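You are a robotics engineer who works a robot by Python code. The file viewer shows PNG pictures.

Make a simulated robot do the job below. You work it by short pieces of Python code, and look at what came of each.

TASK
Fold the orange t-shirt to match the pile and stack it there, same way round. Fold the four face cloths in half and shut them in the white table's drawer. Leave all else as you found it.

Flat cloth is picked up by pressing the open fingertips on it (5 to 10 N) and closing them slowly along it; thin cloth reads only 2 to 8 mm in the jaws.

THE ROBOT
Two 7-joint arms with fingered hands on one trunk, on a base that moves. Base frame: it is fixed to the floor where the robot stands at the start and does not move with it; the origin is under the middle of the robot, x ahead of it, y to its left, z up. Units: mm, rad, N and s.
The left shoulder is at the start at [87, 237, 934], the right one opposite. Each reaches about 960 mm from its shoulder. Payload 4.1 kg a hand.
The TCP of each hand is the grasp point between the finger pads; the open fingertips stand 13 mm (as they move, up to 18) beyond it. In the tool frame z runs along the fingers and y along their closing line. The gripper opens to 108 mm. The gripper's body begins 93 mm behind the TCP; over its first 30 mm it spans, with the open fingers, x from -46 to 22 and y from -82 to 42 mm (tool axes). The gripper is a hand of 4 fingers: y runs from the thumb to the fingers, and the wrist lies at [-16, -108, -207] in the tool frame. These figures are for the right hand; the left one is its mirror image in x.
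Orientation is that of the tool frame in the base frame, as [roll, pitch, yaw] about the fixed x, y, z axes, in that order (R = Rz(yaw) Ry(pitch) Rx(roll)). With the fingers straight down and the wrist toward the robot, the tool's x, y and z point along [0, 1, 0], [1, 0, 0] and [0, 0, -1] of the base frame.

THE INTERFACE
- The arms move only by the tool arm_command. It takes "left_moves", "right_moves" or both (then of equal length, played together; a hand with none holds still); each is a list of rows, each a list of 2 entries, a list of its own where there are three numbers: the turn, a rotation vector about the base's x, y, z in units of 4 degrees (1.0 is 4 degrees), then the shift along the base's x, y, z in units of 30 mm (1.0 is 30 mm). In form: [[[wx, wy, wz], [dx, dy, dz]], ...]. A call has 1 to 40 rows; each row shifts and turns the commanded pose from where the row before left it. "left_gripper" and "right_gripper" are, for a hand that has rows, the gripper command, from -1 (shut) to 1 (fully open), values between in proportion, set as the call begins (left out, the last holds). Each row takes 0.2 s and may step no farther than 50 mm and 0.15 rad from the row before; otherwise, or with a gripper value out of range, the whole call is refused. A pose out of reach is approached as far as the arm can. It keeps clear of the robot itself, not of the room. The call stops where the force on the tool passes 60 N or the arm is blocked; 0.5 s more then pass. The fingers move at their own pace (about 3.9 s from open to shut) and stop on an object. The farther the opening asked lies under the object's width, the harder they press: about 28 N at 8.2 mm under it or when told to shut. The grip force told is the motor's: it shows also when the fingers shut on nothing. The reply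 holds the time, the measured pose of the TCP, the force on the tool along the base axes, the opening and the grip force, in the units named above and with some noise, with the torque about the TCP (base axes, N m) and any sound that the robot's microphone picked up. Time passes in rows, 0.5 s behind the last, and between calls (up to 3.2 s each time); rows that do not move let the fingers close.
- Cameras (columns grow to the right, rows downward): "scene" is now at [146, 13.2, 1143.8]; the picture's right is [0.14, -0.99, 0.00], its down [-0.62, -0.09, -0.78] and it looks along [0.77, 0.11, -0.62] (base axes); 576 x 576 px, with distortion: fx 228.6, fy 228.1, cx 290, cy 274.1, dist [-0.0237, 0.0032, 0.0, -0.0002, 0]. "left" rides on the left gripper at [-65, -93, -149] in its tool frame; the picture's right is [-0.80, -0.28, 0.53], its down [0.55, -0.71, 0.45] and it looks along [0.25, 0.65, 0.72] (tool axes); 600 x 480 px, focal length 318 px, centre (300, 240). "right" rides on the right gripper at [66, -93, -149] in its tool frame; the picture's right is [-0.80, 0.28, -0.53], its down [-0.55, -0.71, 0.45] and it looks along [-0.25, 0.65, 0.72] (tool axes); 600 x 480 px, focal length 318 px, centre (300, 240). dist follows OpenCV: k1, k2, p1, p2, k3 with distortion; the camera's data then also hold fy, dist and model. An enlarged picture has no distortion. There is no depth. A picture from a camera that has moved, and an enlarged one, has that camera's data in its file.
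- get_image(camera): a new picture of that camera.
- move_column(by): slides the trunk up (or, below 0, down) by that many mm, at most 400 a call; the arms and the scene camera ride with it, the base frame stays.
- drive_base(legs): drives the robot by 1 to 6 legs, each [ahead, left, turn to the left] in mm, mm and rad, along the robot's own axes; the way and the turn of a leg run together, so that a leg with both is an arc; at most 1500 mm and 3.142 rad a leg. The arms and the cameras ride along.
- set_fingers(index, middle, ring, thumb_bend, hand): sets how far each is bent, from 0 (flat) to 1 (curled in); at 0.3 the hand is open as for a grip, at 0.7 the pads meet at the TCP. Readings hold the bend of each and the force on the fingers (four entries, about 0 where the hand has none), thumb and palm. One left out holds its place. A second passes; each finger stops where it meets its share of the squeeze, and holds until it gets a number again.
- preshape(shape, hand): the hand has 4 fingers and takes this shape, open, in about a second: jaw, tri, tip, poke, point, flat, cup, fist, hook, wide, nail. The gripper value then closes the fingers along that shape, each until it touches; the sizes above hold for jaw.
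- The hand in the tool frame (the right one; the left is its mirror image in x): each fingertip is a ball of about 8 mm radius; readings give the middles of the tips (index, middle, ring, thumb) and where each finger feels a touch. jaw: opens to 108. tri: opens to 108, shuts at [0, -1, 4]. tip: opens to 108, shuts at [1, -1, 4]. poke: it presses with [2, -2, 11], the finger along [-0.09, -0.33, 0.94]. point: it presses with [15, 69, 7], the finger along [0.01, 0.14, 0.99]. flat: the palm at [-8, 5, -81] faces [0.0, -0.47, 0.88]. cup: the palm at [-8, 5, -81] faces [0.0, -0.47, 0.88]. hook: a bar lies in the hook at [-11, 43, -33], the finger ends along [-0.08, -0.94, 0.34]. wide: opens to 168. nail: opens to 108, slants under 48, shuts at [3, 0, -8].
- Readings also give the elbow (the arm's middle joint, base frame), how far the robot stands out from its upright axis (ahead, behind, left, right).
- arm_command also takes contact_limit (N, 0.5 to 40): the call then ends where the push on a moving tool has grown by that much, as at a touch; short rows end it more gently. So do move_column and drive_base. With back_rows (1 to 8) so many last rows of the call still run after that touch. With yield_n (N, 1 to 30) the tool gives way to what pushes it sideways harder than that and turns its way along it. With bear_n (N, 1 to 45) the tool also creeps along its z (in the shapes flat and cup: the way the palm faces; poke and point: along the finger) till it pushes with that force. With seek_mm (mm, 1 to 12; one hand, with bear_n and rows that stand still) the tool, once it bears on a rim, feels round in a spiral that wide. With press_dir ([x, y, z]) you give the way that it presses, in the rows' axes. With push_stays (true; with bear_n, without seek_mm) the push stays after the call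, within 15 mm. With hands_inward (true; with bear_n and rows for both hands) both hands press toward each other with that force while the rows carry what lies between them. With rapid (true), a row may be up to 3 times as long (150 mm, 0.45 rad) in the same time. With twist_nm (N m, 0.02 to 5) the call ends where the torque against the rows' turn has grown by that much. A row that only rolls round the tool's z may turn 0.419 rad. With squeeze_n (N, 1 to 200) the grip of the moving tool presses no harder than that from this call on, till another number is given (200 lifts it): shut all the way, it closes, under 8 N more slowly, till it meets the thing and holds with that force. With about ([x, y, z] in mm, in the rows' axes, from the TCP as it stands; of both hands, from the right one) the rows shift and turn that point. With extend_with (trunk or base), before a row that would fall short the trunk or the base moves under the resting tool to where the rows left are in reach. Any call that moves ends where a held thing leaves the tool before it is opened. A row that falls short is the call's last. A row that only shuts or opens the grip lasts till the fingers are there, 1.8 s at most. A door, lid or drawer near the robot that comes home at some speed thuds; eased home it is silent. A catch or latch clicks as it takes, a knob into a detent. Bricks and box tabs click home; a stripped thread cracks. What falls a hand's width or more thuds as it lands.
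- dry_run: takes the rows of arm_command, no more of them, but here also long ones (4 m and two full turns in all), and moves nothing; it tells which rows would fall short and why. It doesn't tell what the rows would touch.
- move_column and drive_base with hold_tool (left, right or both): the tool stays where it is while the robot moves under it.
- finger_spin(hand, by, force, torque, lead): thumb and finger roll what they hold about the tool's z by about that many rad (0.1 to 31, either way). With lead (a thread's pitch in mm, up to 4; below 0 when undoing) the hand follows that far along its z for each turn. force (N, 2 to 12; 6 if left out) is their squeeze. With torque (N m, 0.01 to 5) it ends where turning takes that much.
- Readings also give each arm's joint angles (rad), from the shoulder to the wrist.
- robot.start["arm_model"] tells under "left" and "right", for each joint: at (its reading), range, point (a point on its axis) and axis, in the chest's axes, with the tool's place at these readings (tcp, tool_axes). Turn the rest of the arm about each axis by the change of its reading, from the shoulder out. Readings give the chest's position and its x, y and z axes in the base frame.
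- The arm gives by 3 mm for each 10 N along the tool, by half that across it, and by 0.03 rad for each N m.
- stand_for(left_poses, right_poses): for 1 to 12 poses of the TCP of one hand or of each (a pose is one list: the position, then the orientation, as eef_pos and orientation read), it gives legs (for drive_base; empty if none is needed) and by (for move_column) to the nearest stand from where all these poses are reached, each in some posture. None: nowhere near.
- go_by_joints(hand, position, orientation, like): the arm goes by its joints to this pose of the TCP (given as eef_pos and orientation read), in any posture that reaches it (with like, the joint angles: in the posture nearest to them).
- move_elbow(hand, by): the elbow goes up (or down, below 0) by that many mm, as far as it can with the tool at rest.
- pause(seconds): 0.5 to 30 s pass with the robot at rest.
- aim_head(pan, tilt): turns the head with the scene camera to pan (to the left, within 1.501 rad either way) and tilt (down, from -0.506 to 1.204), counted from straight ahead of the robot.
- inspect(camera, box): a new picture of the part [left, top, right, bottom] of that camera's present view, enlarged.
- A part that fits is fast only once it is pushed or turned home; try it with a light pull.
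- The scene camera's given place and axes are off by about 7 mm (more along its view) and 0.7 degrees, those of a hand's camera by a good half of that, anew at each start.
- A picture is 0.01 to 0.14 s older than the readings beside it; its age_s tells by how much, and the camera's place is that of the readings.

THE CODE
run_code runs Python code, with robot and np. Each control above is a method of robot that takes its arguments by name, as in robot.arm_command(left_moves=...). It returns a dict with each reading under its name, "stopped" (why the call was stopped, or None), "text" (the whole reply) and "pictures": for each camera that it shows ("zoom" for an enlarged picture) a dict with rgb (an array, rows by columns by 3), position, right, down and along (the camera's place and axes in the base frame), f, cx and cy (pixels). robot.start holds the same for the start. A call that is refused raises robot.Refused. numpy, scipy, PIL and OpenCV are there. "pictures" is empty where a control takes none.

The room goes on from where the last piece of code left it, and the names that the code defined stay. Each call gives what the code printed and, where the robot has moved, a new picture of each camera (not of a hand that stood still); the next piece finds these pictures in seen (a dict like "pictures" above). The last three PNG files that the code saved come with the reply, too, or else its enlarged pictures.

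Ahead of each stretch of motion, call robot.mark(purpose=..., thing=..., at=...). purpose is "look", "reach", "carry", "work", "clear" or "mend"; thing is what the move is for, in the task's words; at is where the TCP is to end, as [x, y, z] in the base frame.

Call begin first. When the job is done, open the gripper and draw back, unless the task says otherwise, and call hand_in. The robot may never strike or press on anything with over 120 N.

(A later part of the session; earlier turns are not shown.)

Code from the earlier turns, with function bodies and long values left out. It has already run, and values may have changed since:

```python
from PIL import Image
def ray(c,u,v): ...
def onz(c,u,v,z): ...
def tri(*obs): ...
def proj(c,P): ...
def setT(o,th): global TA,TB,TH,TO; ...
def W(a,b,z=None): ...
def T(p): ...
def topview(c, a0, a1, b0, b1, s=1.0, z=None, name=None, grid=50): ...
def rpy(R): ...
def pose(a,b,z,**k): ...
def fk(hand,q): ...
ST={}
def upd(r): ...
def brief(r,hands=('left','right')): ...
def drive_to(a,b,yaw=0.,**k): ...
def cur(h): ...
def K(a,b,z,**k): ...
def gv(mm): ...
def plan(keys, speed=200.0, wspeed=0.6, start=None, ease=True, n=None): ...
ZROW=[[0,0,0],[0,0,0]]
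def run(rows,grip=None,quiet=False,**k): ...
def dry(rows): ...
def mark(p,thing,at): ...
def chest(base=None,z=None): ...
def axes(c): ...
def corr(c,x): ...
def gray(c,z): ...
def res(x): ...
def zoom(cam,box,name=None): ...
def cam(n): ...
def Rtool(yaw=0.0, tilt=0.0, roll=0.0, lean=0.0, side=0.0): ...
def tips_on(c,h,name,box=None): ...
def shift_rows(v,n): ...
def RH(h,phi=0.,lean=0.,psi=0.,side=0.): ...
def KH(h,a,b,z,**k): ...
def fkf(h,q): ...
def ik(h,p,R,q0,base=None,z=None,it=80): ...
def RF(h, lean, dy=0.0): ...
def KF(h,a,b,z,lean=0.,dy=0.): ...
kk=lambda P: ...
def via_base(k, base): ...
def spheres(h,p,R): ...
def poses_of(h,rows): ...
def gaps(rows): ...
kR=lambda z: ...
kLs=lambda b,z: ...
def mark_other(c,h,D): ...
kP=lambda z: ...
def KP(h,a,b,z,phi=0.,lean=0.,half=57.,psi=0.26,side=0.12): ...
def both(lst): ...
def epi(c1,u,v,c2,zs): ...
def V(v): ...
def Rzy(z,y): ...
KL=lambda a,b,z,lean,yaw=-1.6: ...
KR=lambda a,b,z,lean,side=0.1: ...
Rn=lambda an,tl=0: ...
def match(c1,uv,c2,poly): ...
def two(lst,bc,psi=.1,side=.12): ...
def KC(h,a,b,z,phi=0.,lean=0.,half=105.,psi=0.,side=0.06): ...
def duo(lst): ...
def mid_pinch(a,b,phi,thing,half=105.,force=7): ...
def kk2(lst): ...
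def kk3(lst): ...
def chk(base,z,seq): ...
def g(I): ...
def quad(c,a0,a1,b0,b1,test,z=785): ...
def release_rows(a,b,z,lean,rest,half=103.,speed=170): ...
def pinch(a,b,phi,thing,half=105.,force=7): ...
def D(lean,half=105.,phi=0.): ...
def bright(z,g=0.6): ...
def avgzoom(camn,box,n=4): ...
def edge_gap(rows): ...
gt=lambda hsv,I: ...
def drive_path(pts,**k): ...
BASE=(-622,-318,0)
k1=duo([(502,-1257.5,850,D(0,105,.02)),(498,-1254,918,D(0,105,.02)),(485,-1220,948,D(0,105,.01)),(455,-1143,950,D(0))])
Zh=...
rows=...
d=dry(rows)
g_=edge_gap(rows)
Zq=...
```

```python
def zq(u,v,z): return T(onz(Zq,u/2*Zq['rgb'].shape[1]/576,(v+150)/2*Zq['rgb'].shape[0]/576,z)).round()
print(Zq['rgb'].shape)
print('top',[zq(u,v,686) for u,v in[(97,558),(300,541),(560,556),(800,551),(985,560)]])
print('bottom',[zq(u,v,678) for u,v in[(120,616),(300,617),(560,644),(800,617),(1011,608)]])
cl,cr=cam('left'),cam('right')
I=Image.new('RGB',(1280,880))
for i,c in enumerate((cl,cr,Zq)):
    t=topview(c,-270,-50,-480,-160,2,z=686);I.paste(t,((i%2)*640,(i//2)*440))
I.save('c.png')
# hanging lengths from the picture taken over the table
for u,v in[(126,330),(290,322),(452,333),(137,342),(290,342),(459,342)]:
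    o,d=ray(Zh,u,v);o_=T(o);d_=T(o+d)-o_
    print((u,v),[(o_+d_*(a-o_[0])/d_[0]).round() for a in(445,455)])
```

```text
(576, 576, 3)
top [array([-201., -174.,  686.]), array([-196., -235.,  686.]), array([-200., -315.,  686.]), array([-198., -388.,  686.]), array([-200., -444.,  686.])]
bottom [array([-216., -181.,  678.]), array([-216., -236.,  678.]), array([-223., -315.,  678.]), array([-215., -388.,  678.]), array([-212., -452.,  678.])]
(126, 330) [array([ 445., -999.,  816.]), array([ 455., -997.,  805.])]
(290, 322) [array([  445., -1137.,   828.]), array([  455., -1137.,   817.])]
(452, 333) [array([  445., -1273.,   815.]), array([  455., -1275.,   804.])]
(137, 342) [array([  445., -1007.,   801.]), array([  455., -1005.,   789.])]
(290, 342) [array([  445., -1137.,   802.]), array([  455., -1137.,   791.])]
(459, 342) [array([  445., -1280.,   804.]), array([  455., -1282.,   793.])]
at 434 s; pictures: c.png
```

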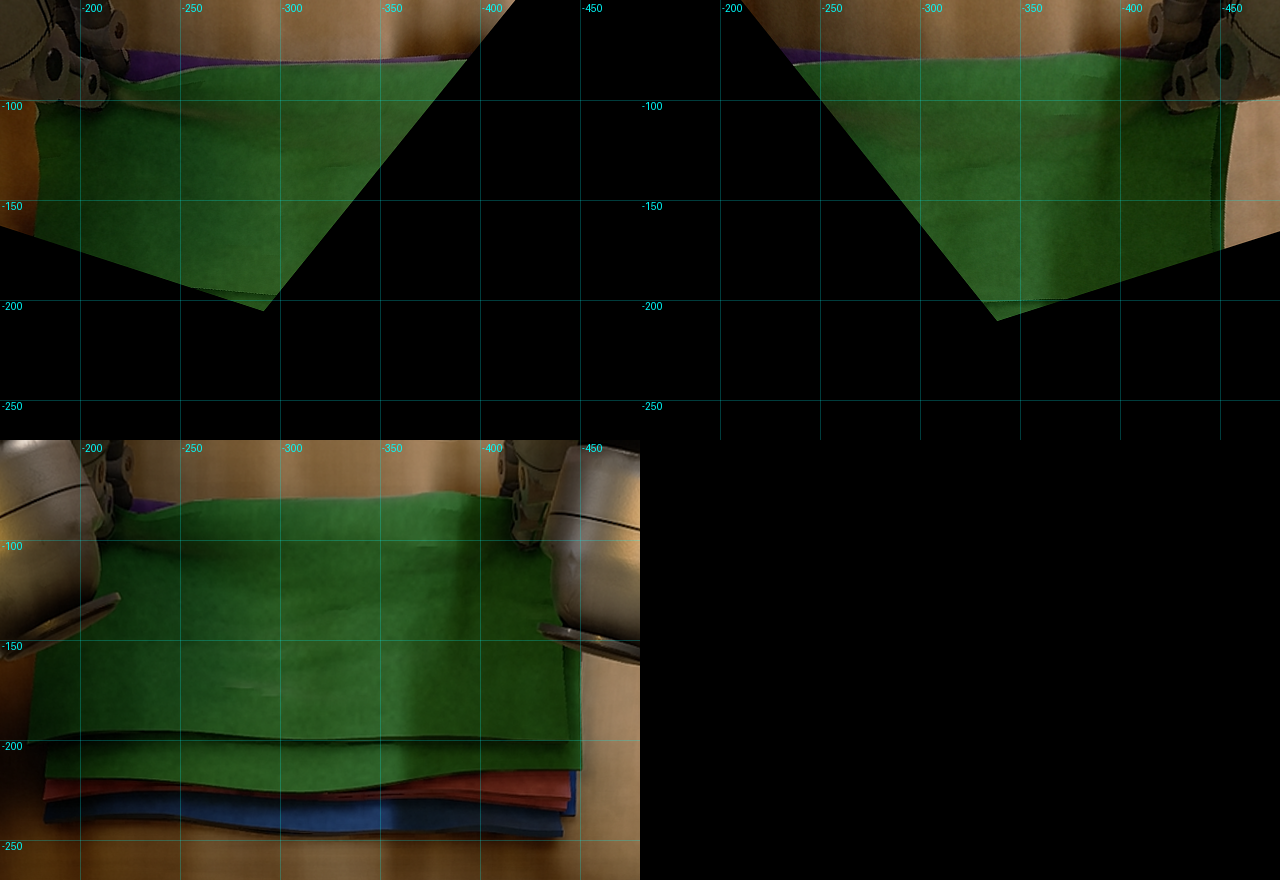

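```python
rows=plan(duo([(-120,-316,730,D(-.28)),(-158,-316,770,D(-.28)),(-194,-316,806,D(-.26))]),speed=100,wspeed=.4);d=dry(rows)
mark('mend','green face cloth',KC('right',-103,-316,706,**D(-.28))[0])
if 'every row' in d['text']:
    r=run(rows)
    C=avgzoom('scene',[240,315,340,395],2);bright(C,.6).resize((1152,1152),Image.LANCZOS).crop((0,150,1152,1000)).save('a.png')
    A=zoom('left',[260,220,600,480]);B=zoom('right',[0,220,340,480]);bright(A,.6).save('b.png');bright(B,.6).save('c.png')
```

```text
DRY: every row is in reach
left fingertips at the last pose, as now bent (base frame): [[405.0, 101.0, 801.0], [402.0, 120.0, 799.0], [390.0, 135.0, 804.0], [389.0, 104.0, 805.0]]
right fingertips at the last pose, as now bent (base frame): [[476.0, -78.0, 801.0], [483.0, -93.0, 800.0], [486.0, -112.0, 804.0], [464.0, -91.0, 805.0]]
t=436.4 stopped=None
 left: T[-194.01 -210.58  805.5 ] F[1.2, 1.8, 0.8] w=0.0 gf=15.2 ff=[0.0, 0.0, 0.1, 0.1, 0.0, 0.0] elbT[-421.03  107.46  994.  ]
 right: T[-194.34 -420.85  806.  ] F[-0.9, 0.9, -2.3] w=0.0 gf=14.2 ff=[0.1, 0.0, 0.0, 0.0, 0.1, 0.0] elbT[-368.42 -767.   1032.  ]
  >> ["left joints allow a turn about the tool's z of: [4.538, -0.698]", "right joints allow a turn about the tool's z of: [0.698, -1.396]"]
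at 437 s; pictures: scene, right, left, a.png, b.png, c.png
```

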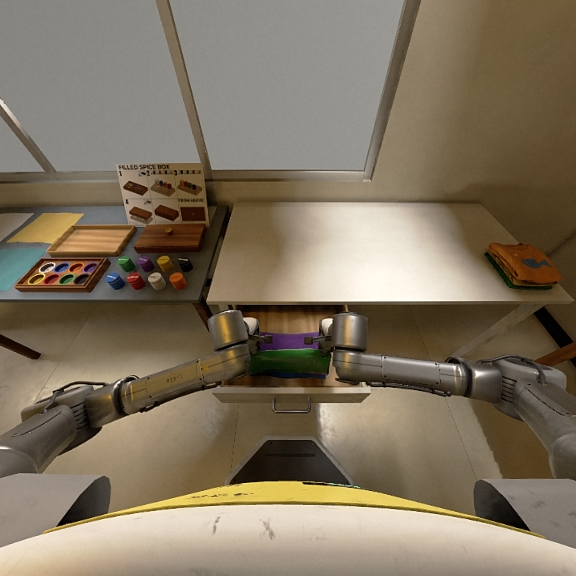

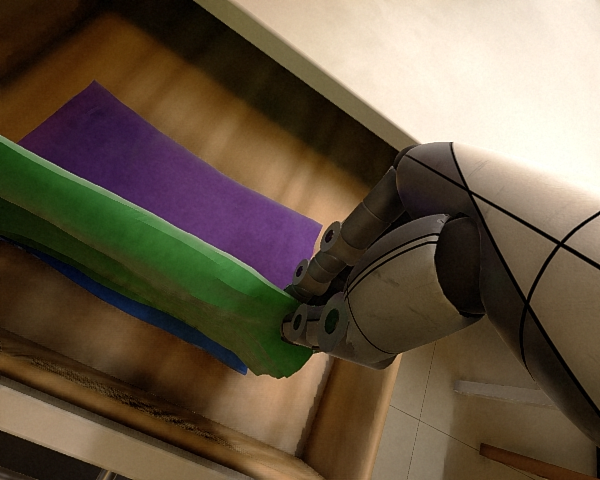

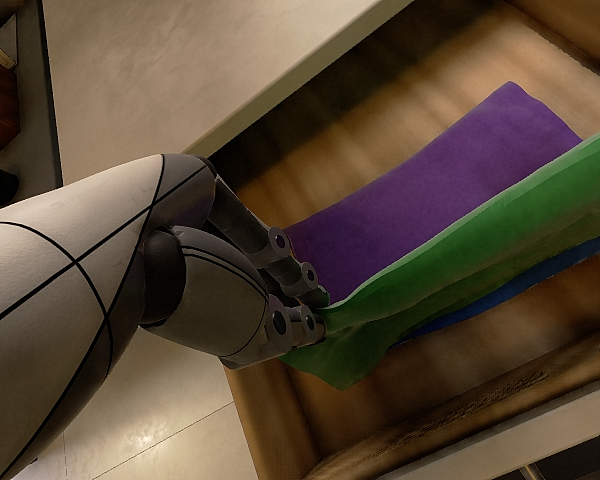

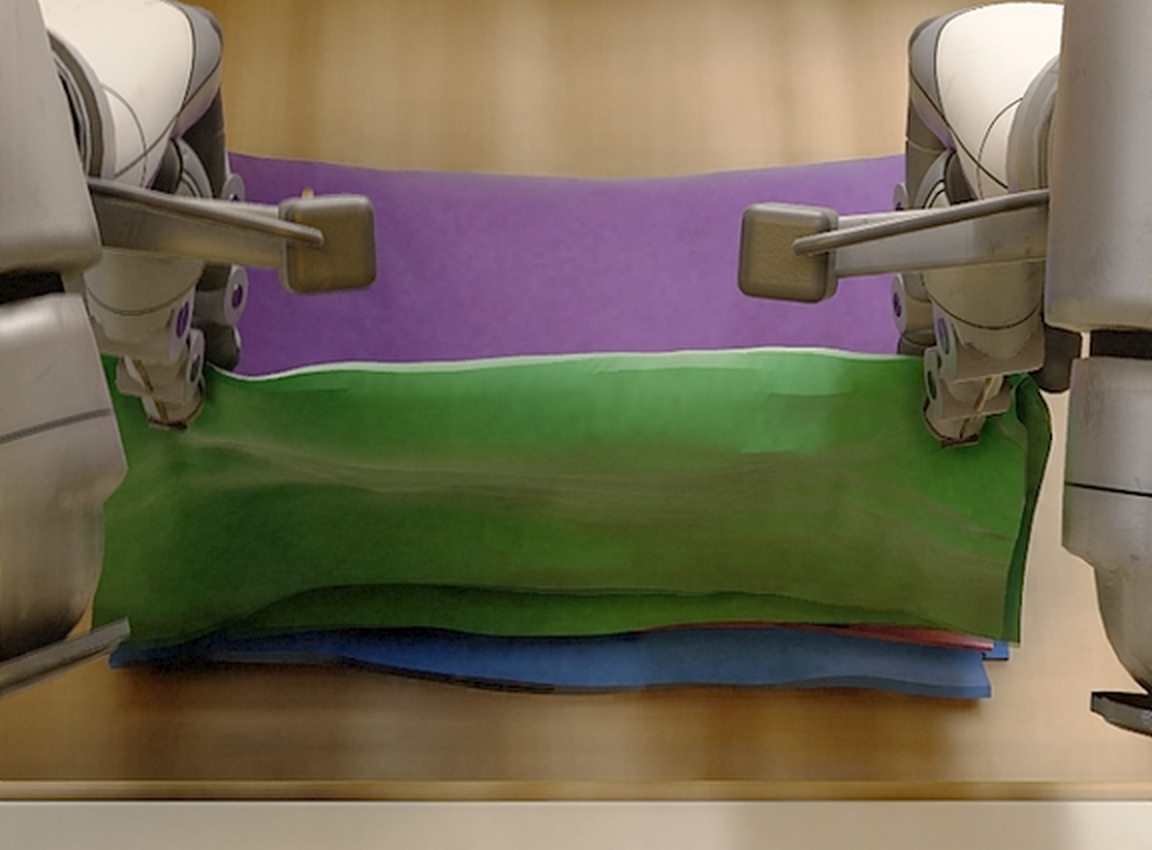

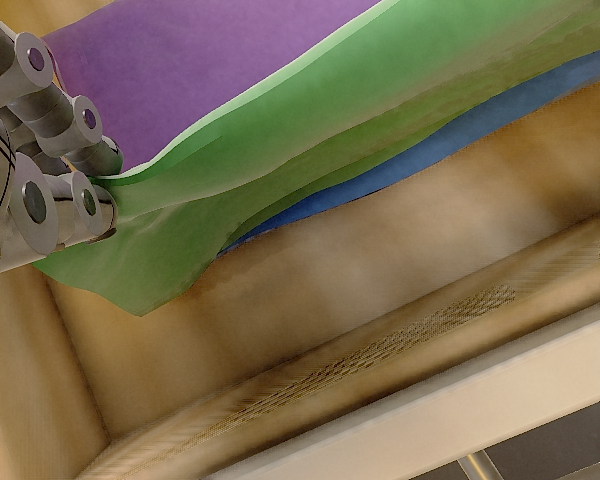

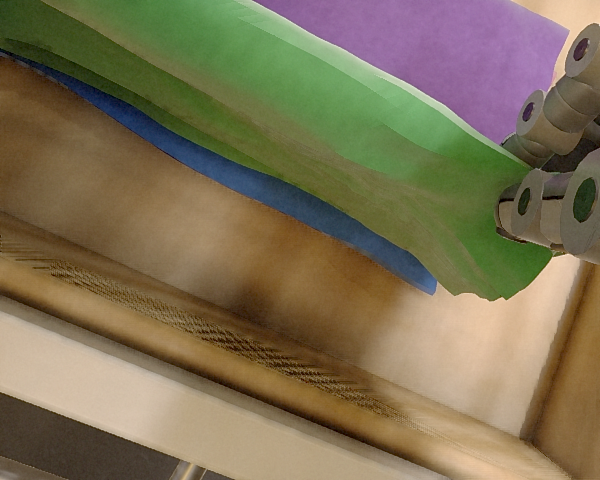

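```python
def zc(u,v,z): return T(onz(C,u/2,(v+150)/2,z)).round()
print('top',[zc(u,v,692) for u,v in[(150,645),(330,588),(560,590),(800,602),(1000,640)]])
print('bottom',[zc(u,v,675) for u,v in[(240,633),(330,628),(560,636),(800,623),(1019,641)]])
p,e=tri((B,452,294),(C,1000/2,790/2));print(T(p),e)
```

```text
top [array([-237., -194.,  692.]), array([-220., -246.,  692.]), array([-221., -315.,  692.]), array([-224., -386.,  692.]), array([-234., -445.,  692.])]
bottom [array([-228., -219.,  675.]), array([-226., -246.,  675.]), array([-228., -315.,  675.]), array([-224., -387.,  675.]), array([-229., -453.,  675.])]
[-235.05 -444.95  697.24] [1.30435217997083, 1.3043521799708289]
at 437 s; pictures: none, as the robot has not moved
```

```python
rows=plan(duo([(-194,-316,791,D(-.28)),(-167,-316,752,D(-.33)),(-136,-316,721,D(-.36)),(-112,-316,706,D(-.36))]),speed=85,wspeed=.4);d=dry(rows);g_=edge_gap(rows)
if 'every row' in d['text'] and g_>14:
    r=run(rows)
    Zq=avgzoom('scene',[240,315,340,390]);bright(Zq,.6).resize((1152,1152),Image.LANCZOS).crop((0,150,1152,1000)).save('a.png')
```

```text
DRY: every row is in reach
left fingertips at the last pose, as now bent (base frame): [[481.0, 130.0, 701.0], [478.0, 149.0, 699.0], [466.0, 164.0, 705.0], [466.0, 134.0, 706.0]]
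right fingertips at the last pose, as now bent (base frame): [[553.0, -49.0, 700.0], [559.0, -63.0, 700.0], [563.0, -83.0, 705.0], [541.0, -61.0, 707.0]]
edge gap 35
t=440.1 stopped=None
 left: T[-112.16 -211.4   706.8 ] F[-0.8, 1.2, 1.9] w=0.0 gf=14.7 ff=[0.0, 0.1, 0.0, 0.0, 0.0, 0.1] elbT[-375.58   61.73  992.  ]
 right: T[-111.28 -421.29  706.7 ] F[-1.6, 0.9, 1.2] w=0.0 gf=15.1 ff=[0.0, 0.0, 0.0, 0.0, 0.0, 0.0] elbT[-334.59 -719.04 1025.  ]
  >> ["left joints allow a turn about the tool's z of: [2.269, -0.873]", "right joints allow a turn about the tool's z of: [1.047, -1.047]"]
at 440 s; pictures: scene, right, left, a.png
```

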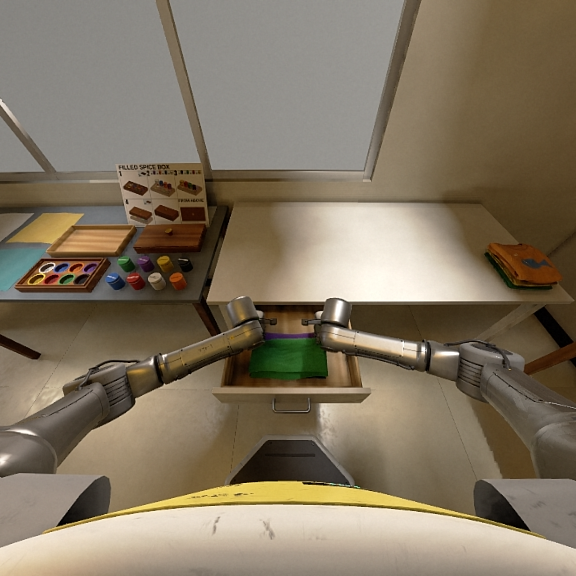

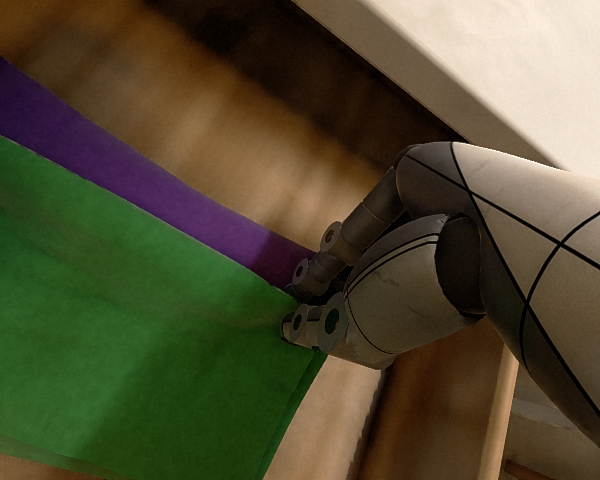

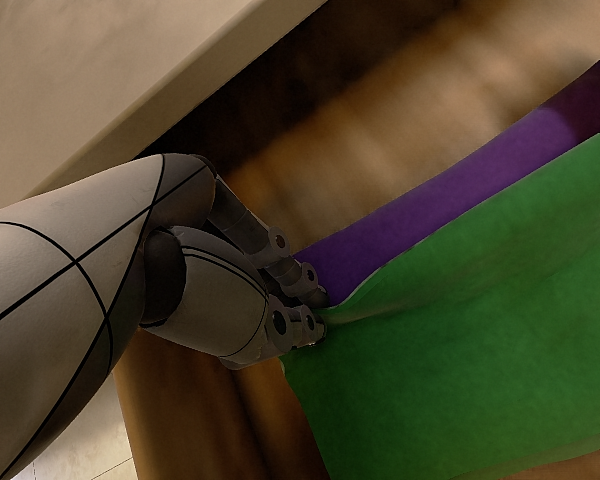

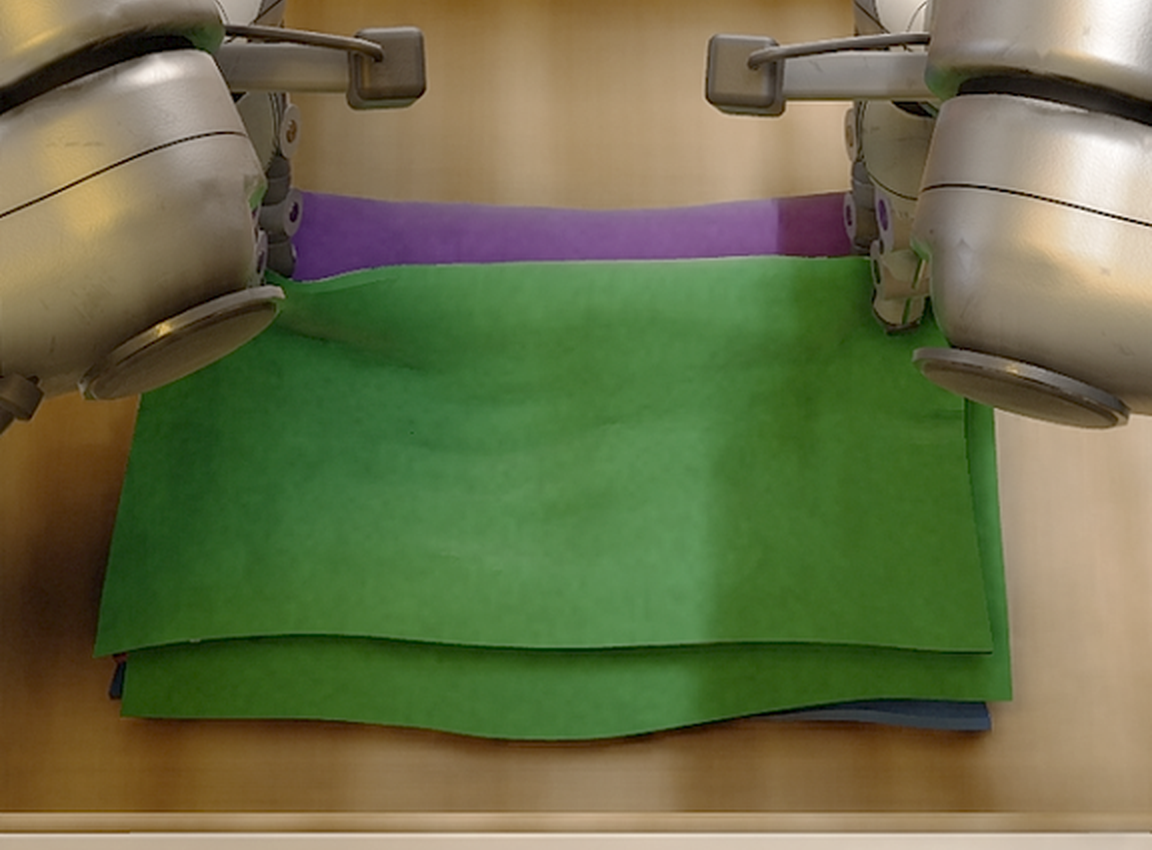

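```python
rows=plan(duo([(-135,-316,736,D(-.32)),(-158,-316,782,D(-.28)),(-156,-316,806,D(-.26)),(-143,-316,803,D(-.26))]),speed=80,wspeed=.4)
r2=plan(duo([(-163,-316,801,D(-.26))]),start={h:KC(h,-143,-316,803,**D(-.26)) for h in rows},speed=35)
rows={h:rows[h]+r2[h] for h in rows};d=dry(rows)
mark('mend','green face cloth',KC('right',-86,-316,707,**D(-.24))[0])
if 'every row' in d['text']:
    r=run(rows)
    C=avgzoom('scene',[240,315,340,395],2);bright(C,.6).resize((1152,1152),Image.LANCZOS).crop((0,150,1152,1000)).save('a.png')
    A=zoom('left',[260,220,600,480]);B=zoom('right',[0,220,340,480]);bright(A,.6).save('b.png');bright(B,.6).save('c.png')
```

```text
DRY: every row is in reach
left fingertips at the last pose, as now bent (base frame): [[434.0, 112.0, 795.0], [431.0, 131.0, 794.0], [419.0, 146.0, 799.0], [418.0, 116.0, 799.0]]
right fingertips at the last pose, as now bent (base frame): [[505.0, -67.0, 795.0], [512.0, -82.0, 795.0], [515.0, -101.0, 799.0], [493.0, -79.0, 800.0]]
t=443.6 stopped=None
 left: T[-161.99 -210.56  800.8 ] F[-0.6, 0.6, 2.9] w=0.0 gf=15.6 ff=[0.1, 0.0, 0.0, 0.0, 0.0, 0.0] elbT[-402.24  103.32 1000.  ]
 right: T[-163.33 -420.65  800.7 ] F[0.3, 2.1, 0.0] w=0.0 gf=14.8 ff=[0.0, 0.0, 0.1, 0.1, 0.1, 0.1] elbT[-354.53 -761.71 1038.  ]
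  >> ["left joints allow a turn about the tool's z of: [4.363, -0.698]", "right joints allow a turn about the tool's z of: [1.396, -1.222]"]
at 444 s; pictures: scene, right, left, a.png, b.png, c.png
```

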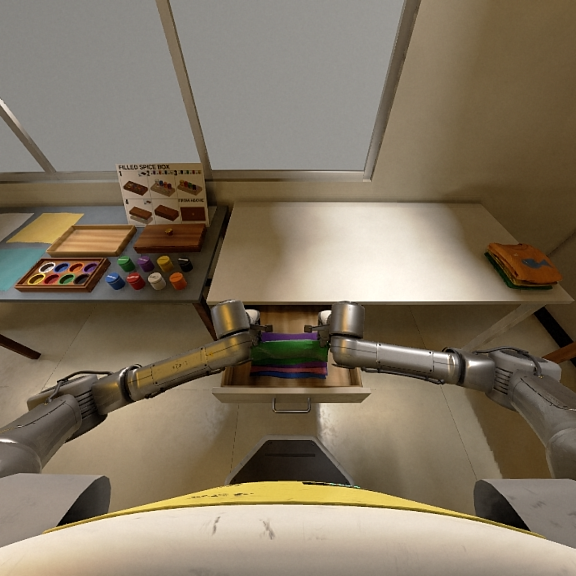

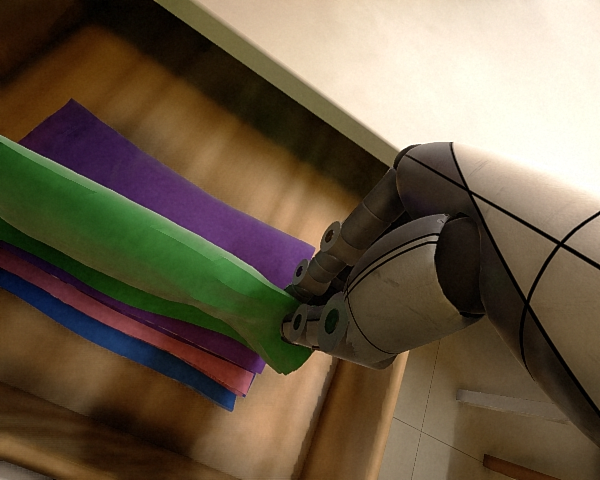

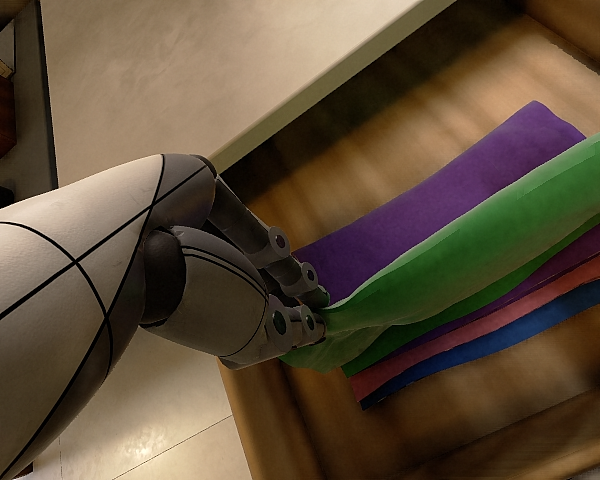

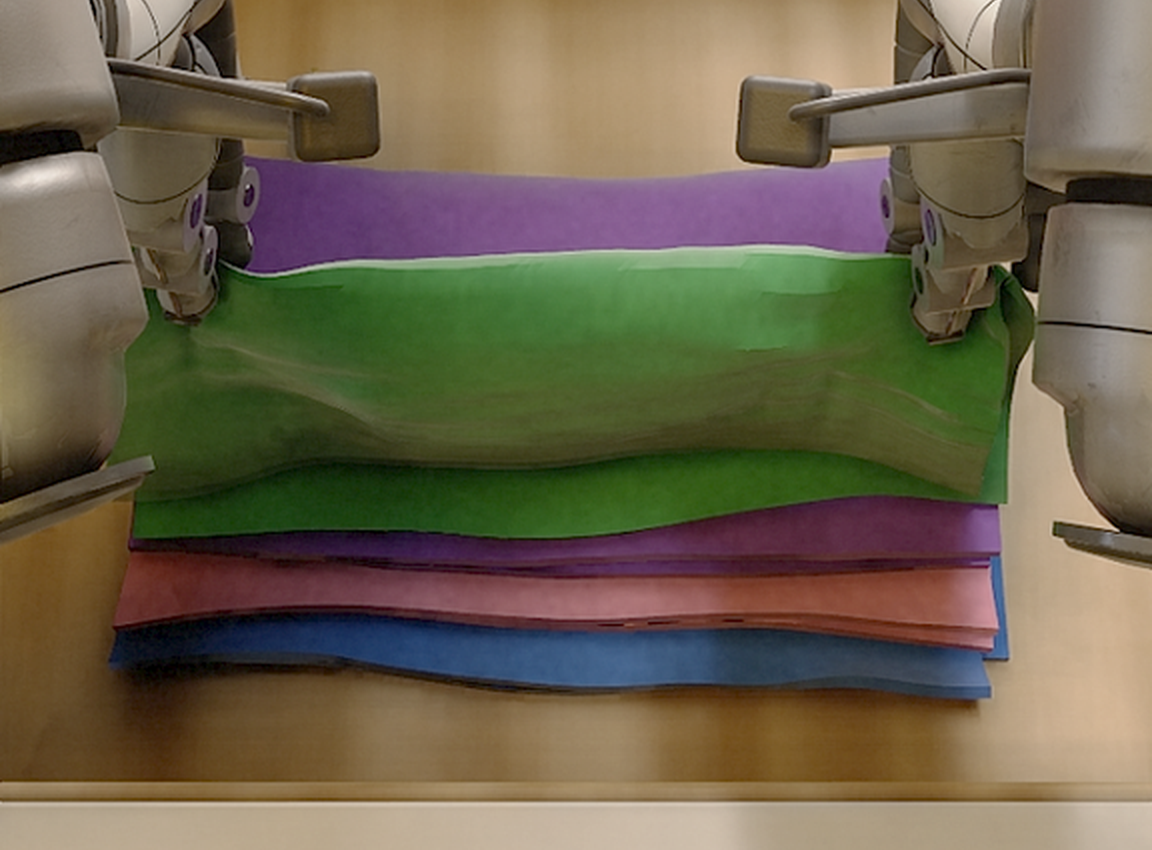

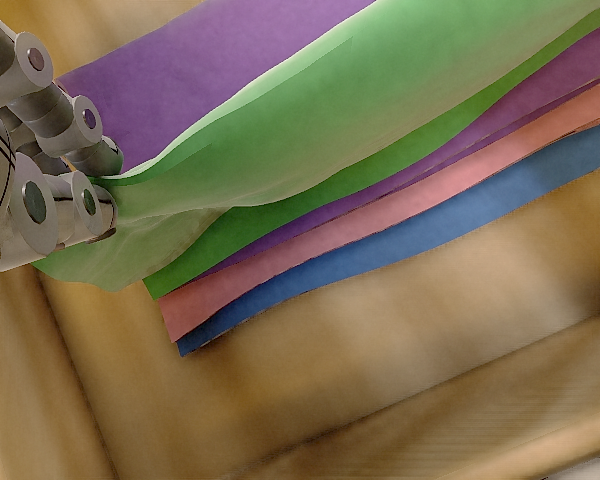

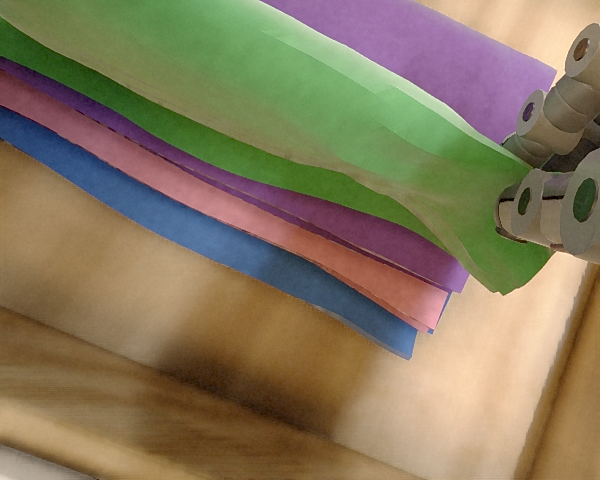

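```python
rows=plan(duo([(-167,-316,812,D(-.28))]),speed=30,n=3,ease=False);d=dry(rows)
if 'every row' in d['text']:
    r=run(rows)
    C=avgzoom('scene',[240,315,340,395],2);bright(C,.6).resize((1152,1152),Image.LANCZOS).crop((0,150,1152,1000)).save('a.png')
    A=zoom('left',[260,220,600,480]);B=zoom('right',[0,220,340,480]);bright(A,.6).save('b.png');bright(B,.6).save('c.png')
```

```text
DRY: every row is in reach
left fingertips at the last pose, as now bent (base frame): [[430.0, 110.0, 806.0], [426.0, 129.0, 805.0], [414.0, 144.0, 810.0], [414.0, 114.0, 811.0]]
right fingertips at the last pose, as now bent (base frame): [[501.0, -69.0, 806.0], [508.0, -84.0, 806.0], [511.0, -103.0, 810.0], [490.0, -81.0, 811.0]]
t=445.3 stopped=None
 left: T[-167.12 -211.03  811.7 ] F[0.9, 2.0, 1.3] w=0.0 gf=15.0 ff=[0.0, 0.0, 0.0, 0.1, 0.0, 0.0] elbT[-398.15  102.79 1001.  ]
 right: T[-166.63 -421.4   811.6 ] F[2.1, 1.8, -0.9] w=0.0 gf=15.5 ff=[0.1, 0.0, 0.0, 0.0, 0.1, 0.1] elbT[-349.15 -761.67 1041.  ]
  >> ["left joints allow a turn about the tool's z of: [4.363, -0.698]", "right joints allow a turn about the tool's z of: [0.698, -4.363]"]
at 446 s; pictures: scene, right, left, a.png, b.png, c.png
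```

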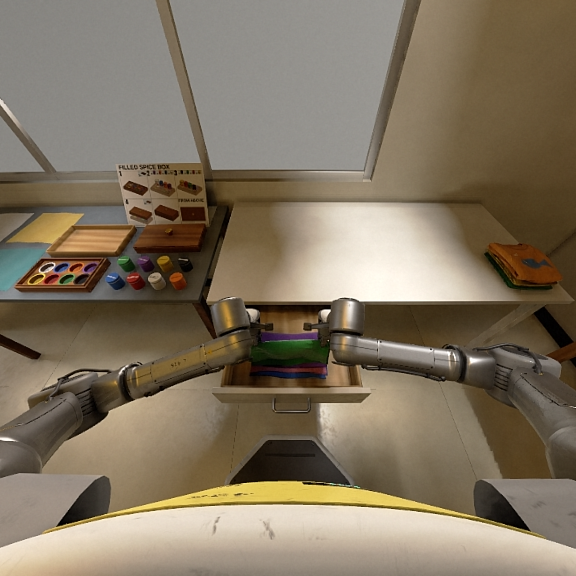

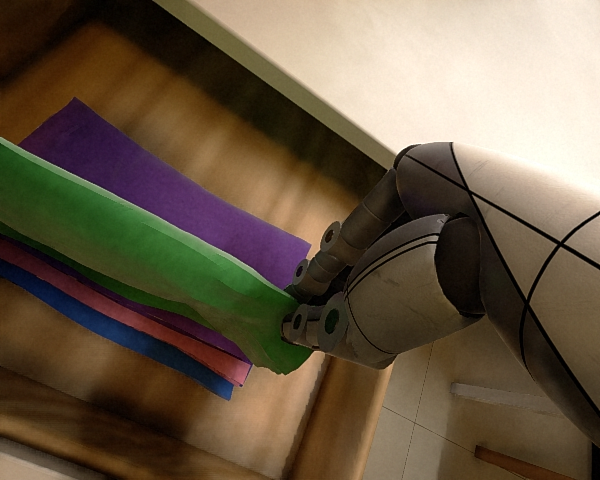

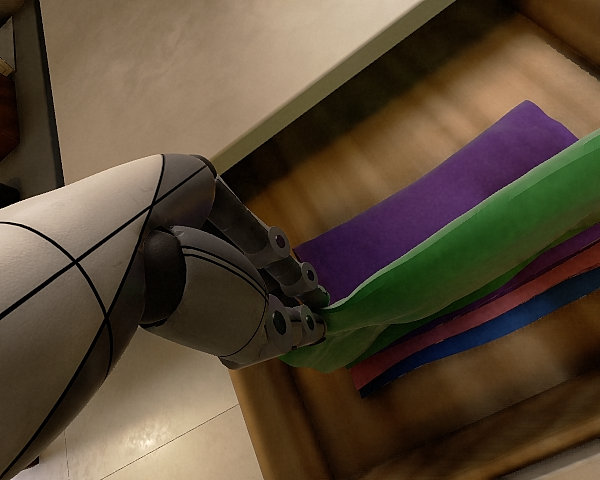

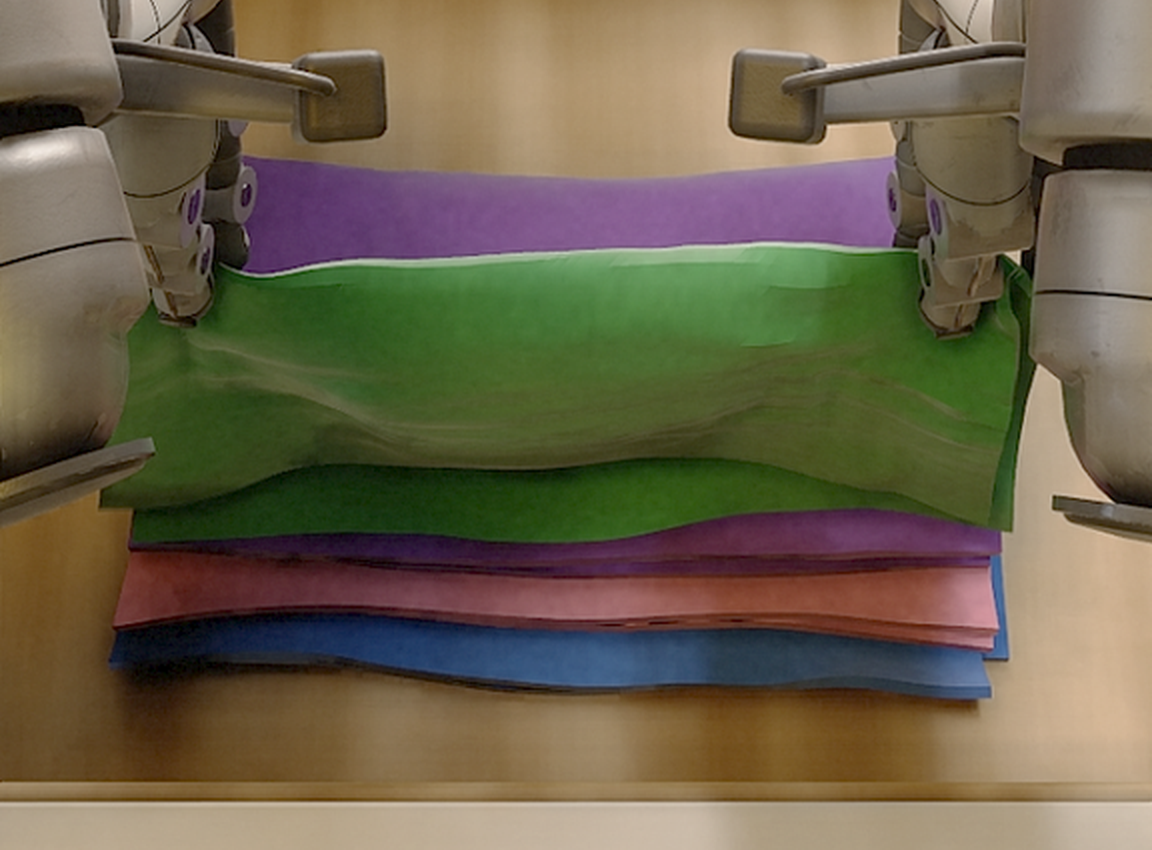

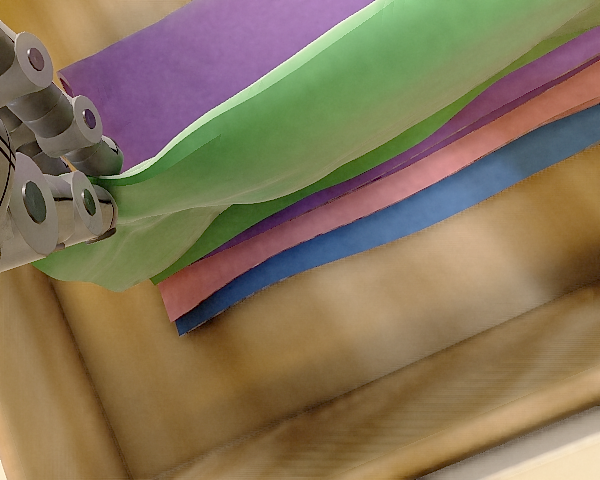

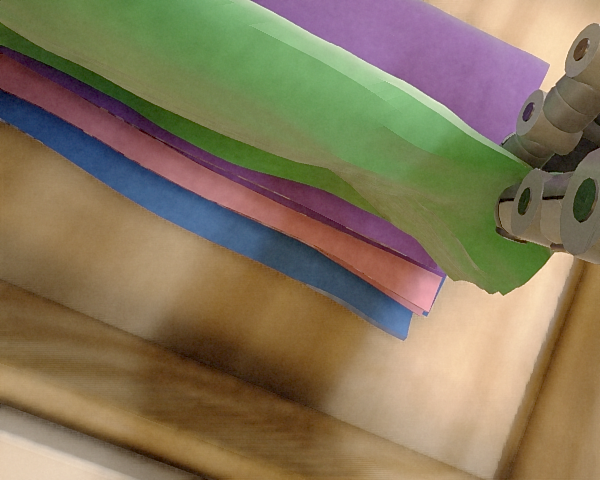

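```python
r1=plan(duo([(-174,-316,807,D(-.28)),(-180,-316,795,D(-.28))]),speed=35,ease=False)
r2=plan(duo([(-174,-316,782,D(-.28)),(-146,-316,752,D(-.3)),(-113,-316,722,D(-.29)),(-88,-316,708,D(-.24))]),start={h:KC(h,-180,-316,795,**D(-.28)) for h in r1},speed=80,wspeed=.4)
rows={h:r1[h]+r2[h] for h in r1};d=dry(rows);g_=edge_gap(rows)
if 'every row' in d['text'] and g_>14:
    r=run(rows)
    Zq=avgzoom('scene',[240,315,340,390]);bright(Zq,.6).resize((1152,1152),Image.LANCZOS).crop((0,150,1152,1000)).save('a.png')
```

```text
DRY: every row is in reach
left fingertips at the last pose, as now bent (base frame): [[504.0, 139.0, 703.0], [500.0, 158.0, 702.0], [488.0, 173.0, 706.0], [488.0, 142.0, 707.0]]
right fingertips at the last pose, as now bent (base frame): [[575.0, -40.0, 703.0], [582.0, -54.0, 703.0], [585.0, -74.0, 706.0], [563.0, -52.0, 707.0]]
edge gap 20
t=449.2 stopped=None
 left: T[ -88.08 -211.06  707.5 ] F[1.2, 1.0, 2.2] w=0.0 gf=14.7 ff=[0.0, 0.1, 0.0, 0.0, 0.1, 0.1] elbT[-375.01   60.43  991.  ]
 right: T[ -87.91 -421.42  708.4 ] F[-2.2, 0.1, -1.1] w=0.0 gf=15.4 ff=[0.0, 0.0, 0.0, 0.1, 0.0, 0.0] elbT[-336.82 -719.24 1023.  ]
  >> ["left joints allow a turn about the tool's z of: [1.047, -0.873]", "right joints allow a turn about the tool's z of: [1.047, -1.047]"]
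at 450 s; pictures: scene, right, left, a.png
```

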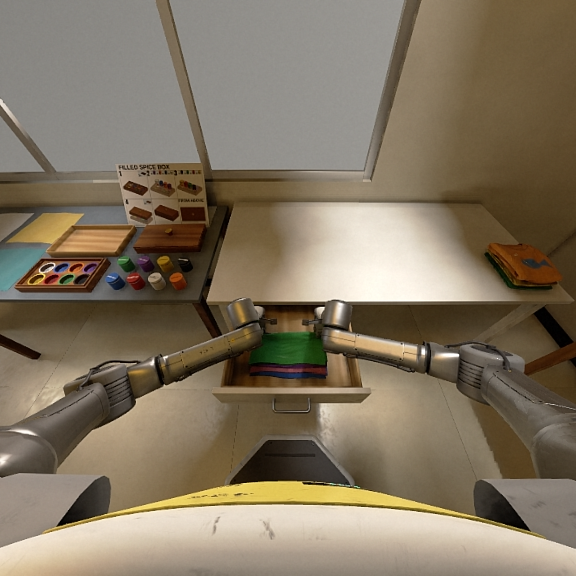

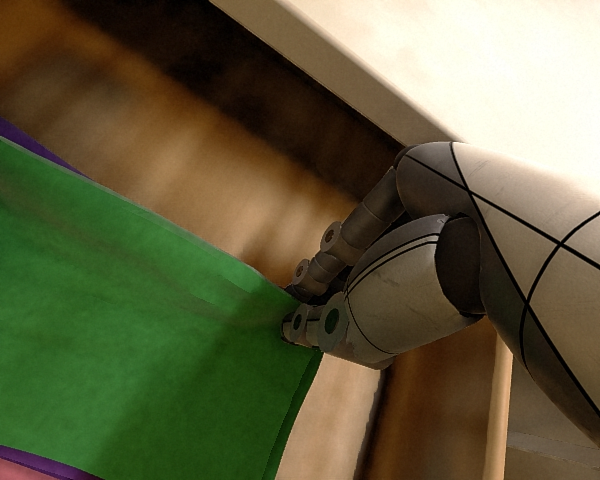

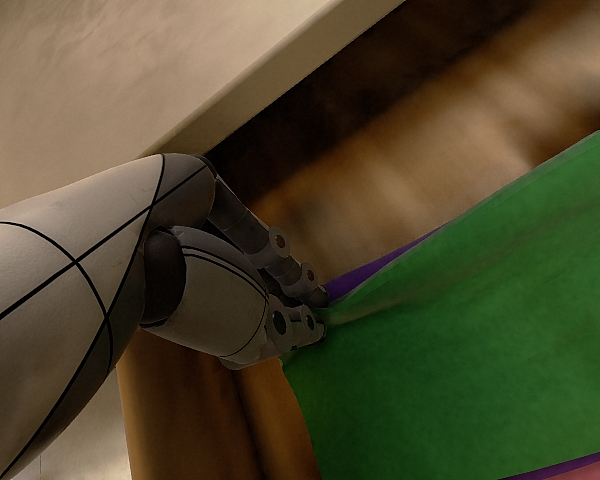

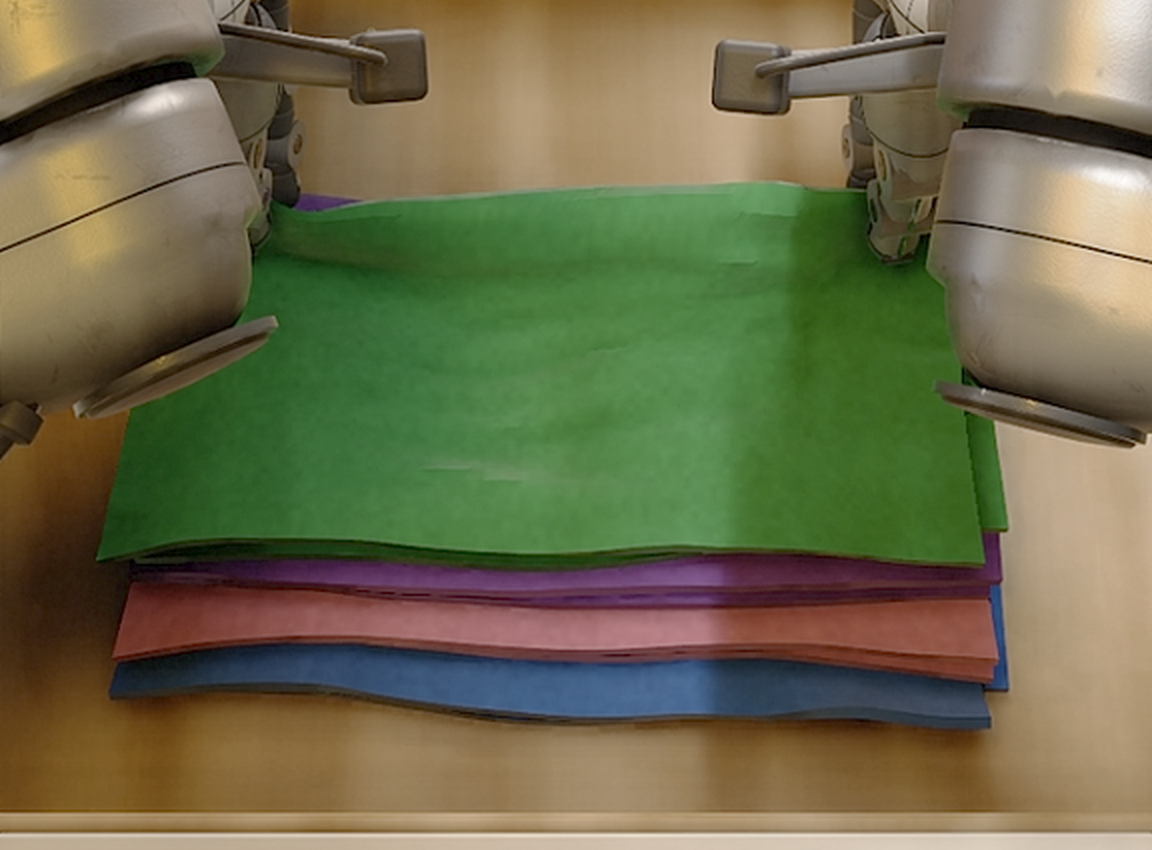

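```python
k1=duo([(-87,-316,717,D(-.22))]);r1=plan(k1,n=6,ease=False,speed=10)
k2=duo([(-89,-316,756,D(-.08)),(-105,-316,815,D(0))])
k2['left']+=[KH('left',-190,-130,880,lean=.2,phi=-.15,side=.06)]
k2['right']+=[KH('right',-250,-470,850,lean=.35,phi=.25,side=.06)]
r2=plan(k2,start={h:k1[h][0] for h in k1},speed=170)
rel={h:r1[h]+r2[h] for h in r1};dry(rel);gaps(rel);edge_gap(rel)
def pushrows(phi,lean,b=-430,z=708,start=None):
    P=dict(lean=lean,phi=phi,side=.06)
    a=plan({'right':[KH('right',-340,b-25,800,lean=lean-.2,phi=phi,side=.06),KH('right',-350,b-5,735,**P),KH('right',-335,b,z,**P)]},start=start,speed=150)
    c=plan({'right':[KH('right',-12,b,z,**P)]},start={'right':KH('right',-335,b,z,**P)},speed=150)
    return a,c
for phi,lean in[(.4,.9),(.55,.9),(.4,.75),(.7,.9)]:
    a,c=pushrows(phi,lean,start={'right':k2['right'][-1]})
    n=len(a['right'])+len(c['right'])
    print(phi,lean,len(rel['right']),len(a['right']),len(c['right']))
    dry({'left':rel['left']+[ZROW]*n,'right':rel['right']+a['right']+c['right']})
```

```text
DRY: every row is in reach
left fingertips at the last pose, as now bent (base frame): [[380.0, 177.0, 877.0], [380.0, 196.0, 876.0], [368.0, 213.0, 879.0], [364.0, 183.0, 874.0]]
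right fingertips at the last pose, as now bent (base frame): [[441.0, -143.0, 847.0], [452.0, -156.0, 847.0], [458.0, -174.0, 848.0], [433.0, -158.0, 842.0]]
min gap 48 at 8 lowest body z 726 at 0
edge gap 18
0.4 0.9 16 9 13
DRY: every row is in reach
left fingertips at the last pose, as now bent (base frame): [[380.0, 177.0, 877.0], [380.0, 196.0, 876.0], [368.0, 213.0, 879.0], [364.0, 183.0, 874.0]]
right fingertips at the last pose, as now bent (base frame): [[648.0, -19.0, 708.0], [660.0, -30.0, 709.0], [669.0, -47.0, 707.0], [646.0, -31.0, 696.0]]
0.55 0.9 16 10 13
DRY: every row is in reach
left fingertips at the last pose, as now bent (base frame): [[380.0, 177.0, 877.0], [380.0, 196.0, 876.0], [368.0, 213.0, 879.0], [364.0, 183.0, 874.0]]
right fingertips at the last pose, as now bent (base frame): [[647.0, -19.0, 708.0], [660.0, -28.0, 709.0], [672.0, -44.0, 707.0], [646.0, -31.0, 696.0]]
0.4 0.75 16 9 13
DRY: every row is in reach
left fingertips at the last pose, as now bent (base frame): [[380.0, 177.0, 877.0], [380.0, 196.0, 876.0], [368.0, 213.0, 879.0], [364.0, 183.0, 874.0]]
right fingertips at the last pose, as now bent (base frame): [[648.0, -19.0, 707.0], [660.0, -30.0, 708.0], [669.0, -47.0, 706.0], [644.0, -32.0, 696.0]]
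0.7 0.9 16 11 13
DRY: every row is in reach
left fingertips at the last pose, as now bent (base frame): [[380.0, 177.0, 877.0], [380.0, 196.0, 876.0], [368.0, 213.0, 879.0], [364.0, 183.0, 874.0]]
right fingertips at the last pose, as now bent (base frame): [[645.0, -19.0, 708.0], [660.0, -27.0, 709.0], [674.0, -40.0, 707.0], [647.0, -32.0, 696.0]]
at 453 s; pictures: scene
```

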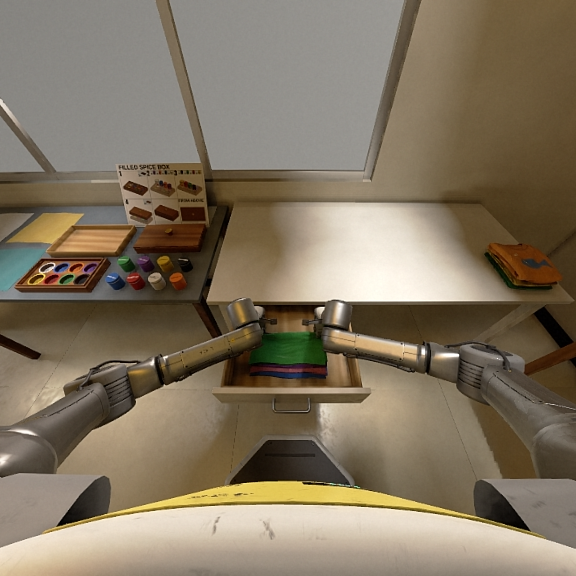

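```python
mark('clear','green face cloth',k2['right'][-1][0])
r=run(rel,grip=44)
Zf=avgzoom('scene',[235,305,345,400]);bright(Zf,.6).resize((1152,1152),Image.LANCZOS).crop((0,100,1152,1050)).save('a.png')
bright(cam('right'),.6).save('b.png');bright(cam('left'),.6).save('c.png')
```

```text
t=456.5 stopped=None
 left: T[-189.75 -130.09  880.6 ] F[0.1, -0.6, 0.6] w=43.9 gf=0.0 ff=[0.0, 0.0, 0.0, 0.1, 0.0, 0.0] elbT[-509.93  206.74 1052.  ]
 right: T[-250.1  -469.68  849.7 ] F[-1.8, 1.3, 1.2] w=44.2 gf=0.0 ff=[0.0, 0.1, 0.0, 0.0, 0.0, 0.0] elbT[-498.15 -856.87 1062.  ]
  >> ["left joints allow a turn about the tool's z of: [1.92, -1.571]", "right joints allow a turn about the tool's z of: [1.92, -4.014]"]
at 456 s; pictures: scene, right, left, a.png, b.png, c.png
```

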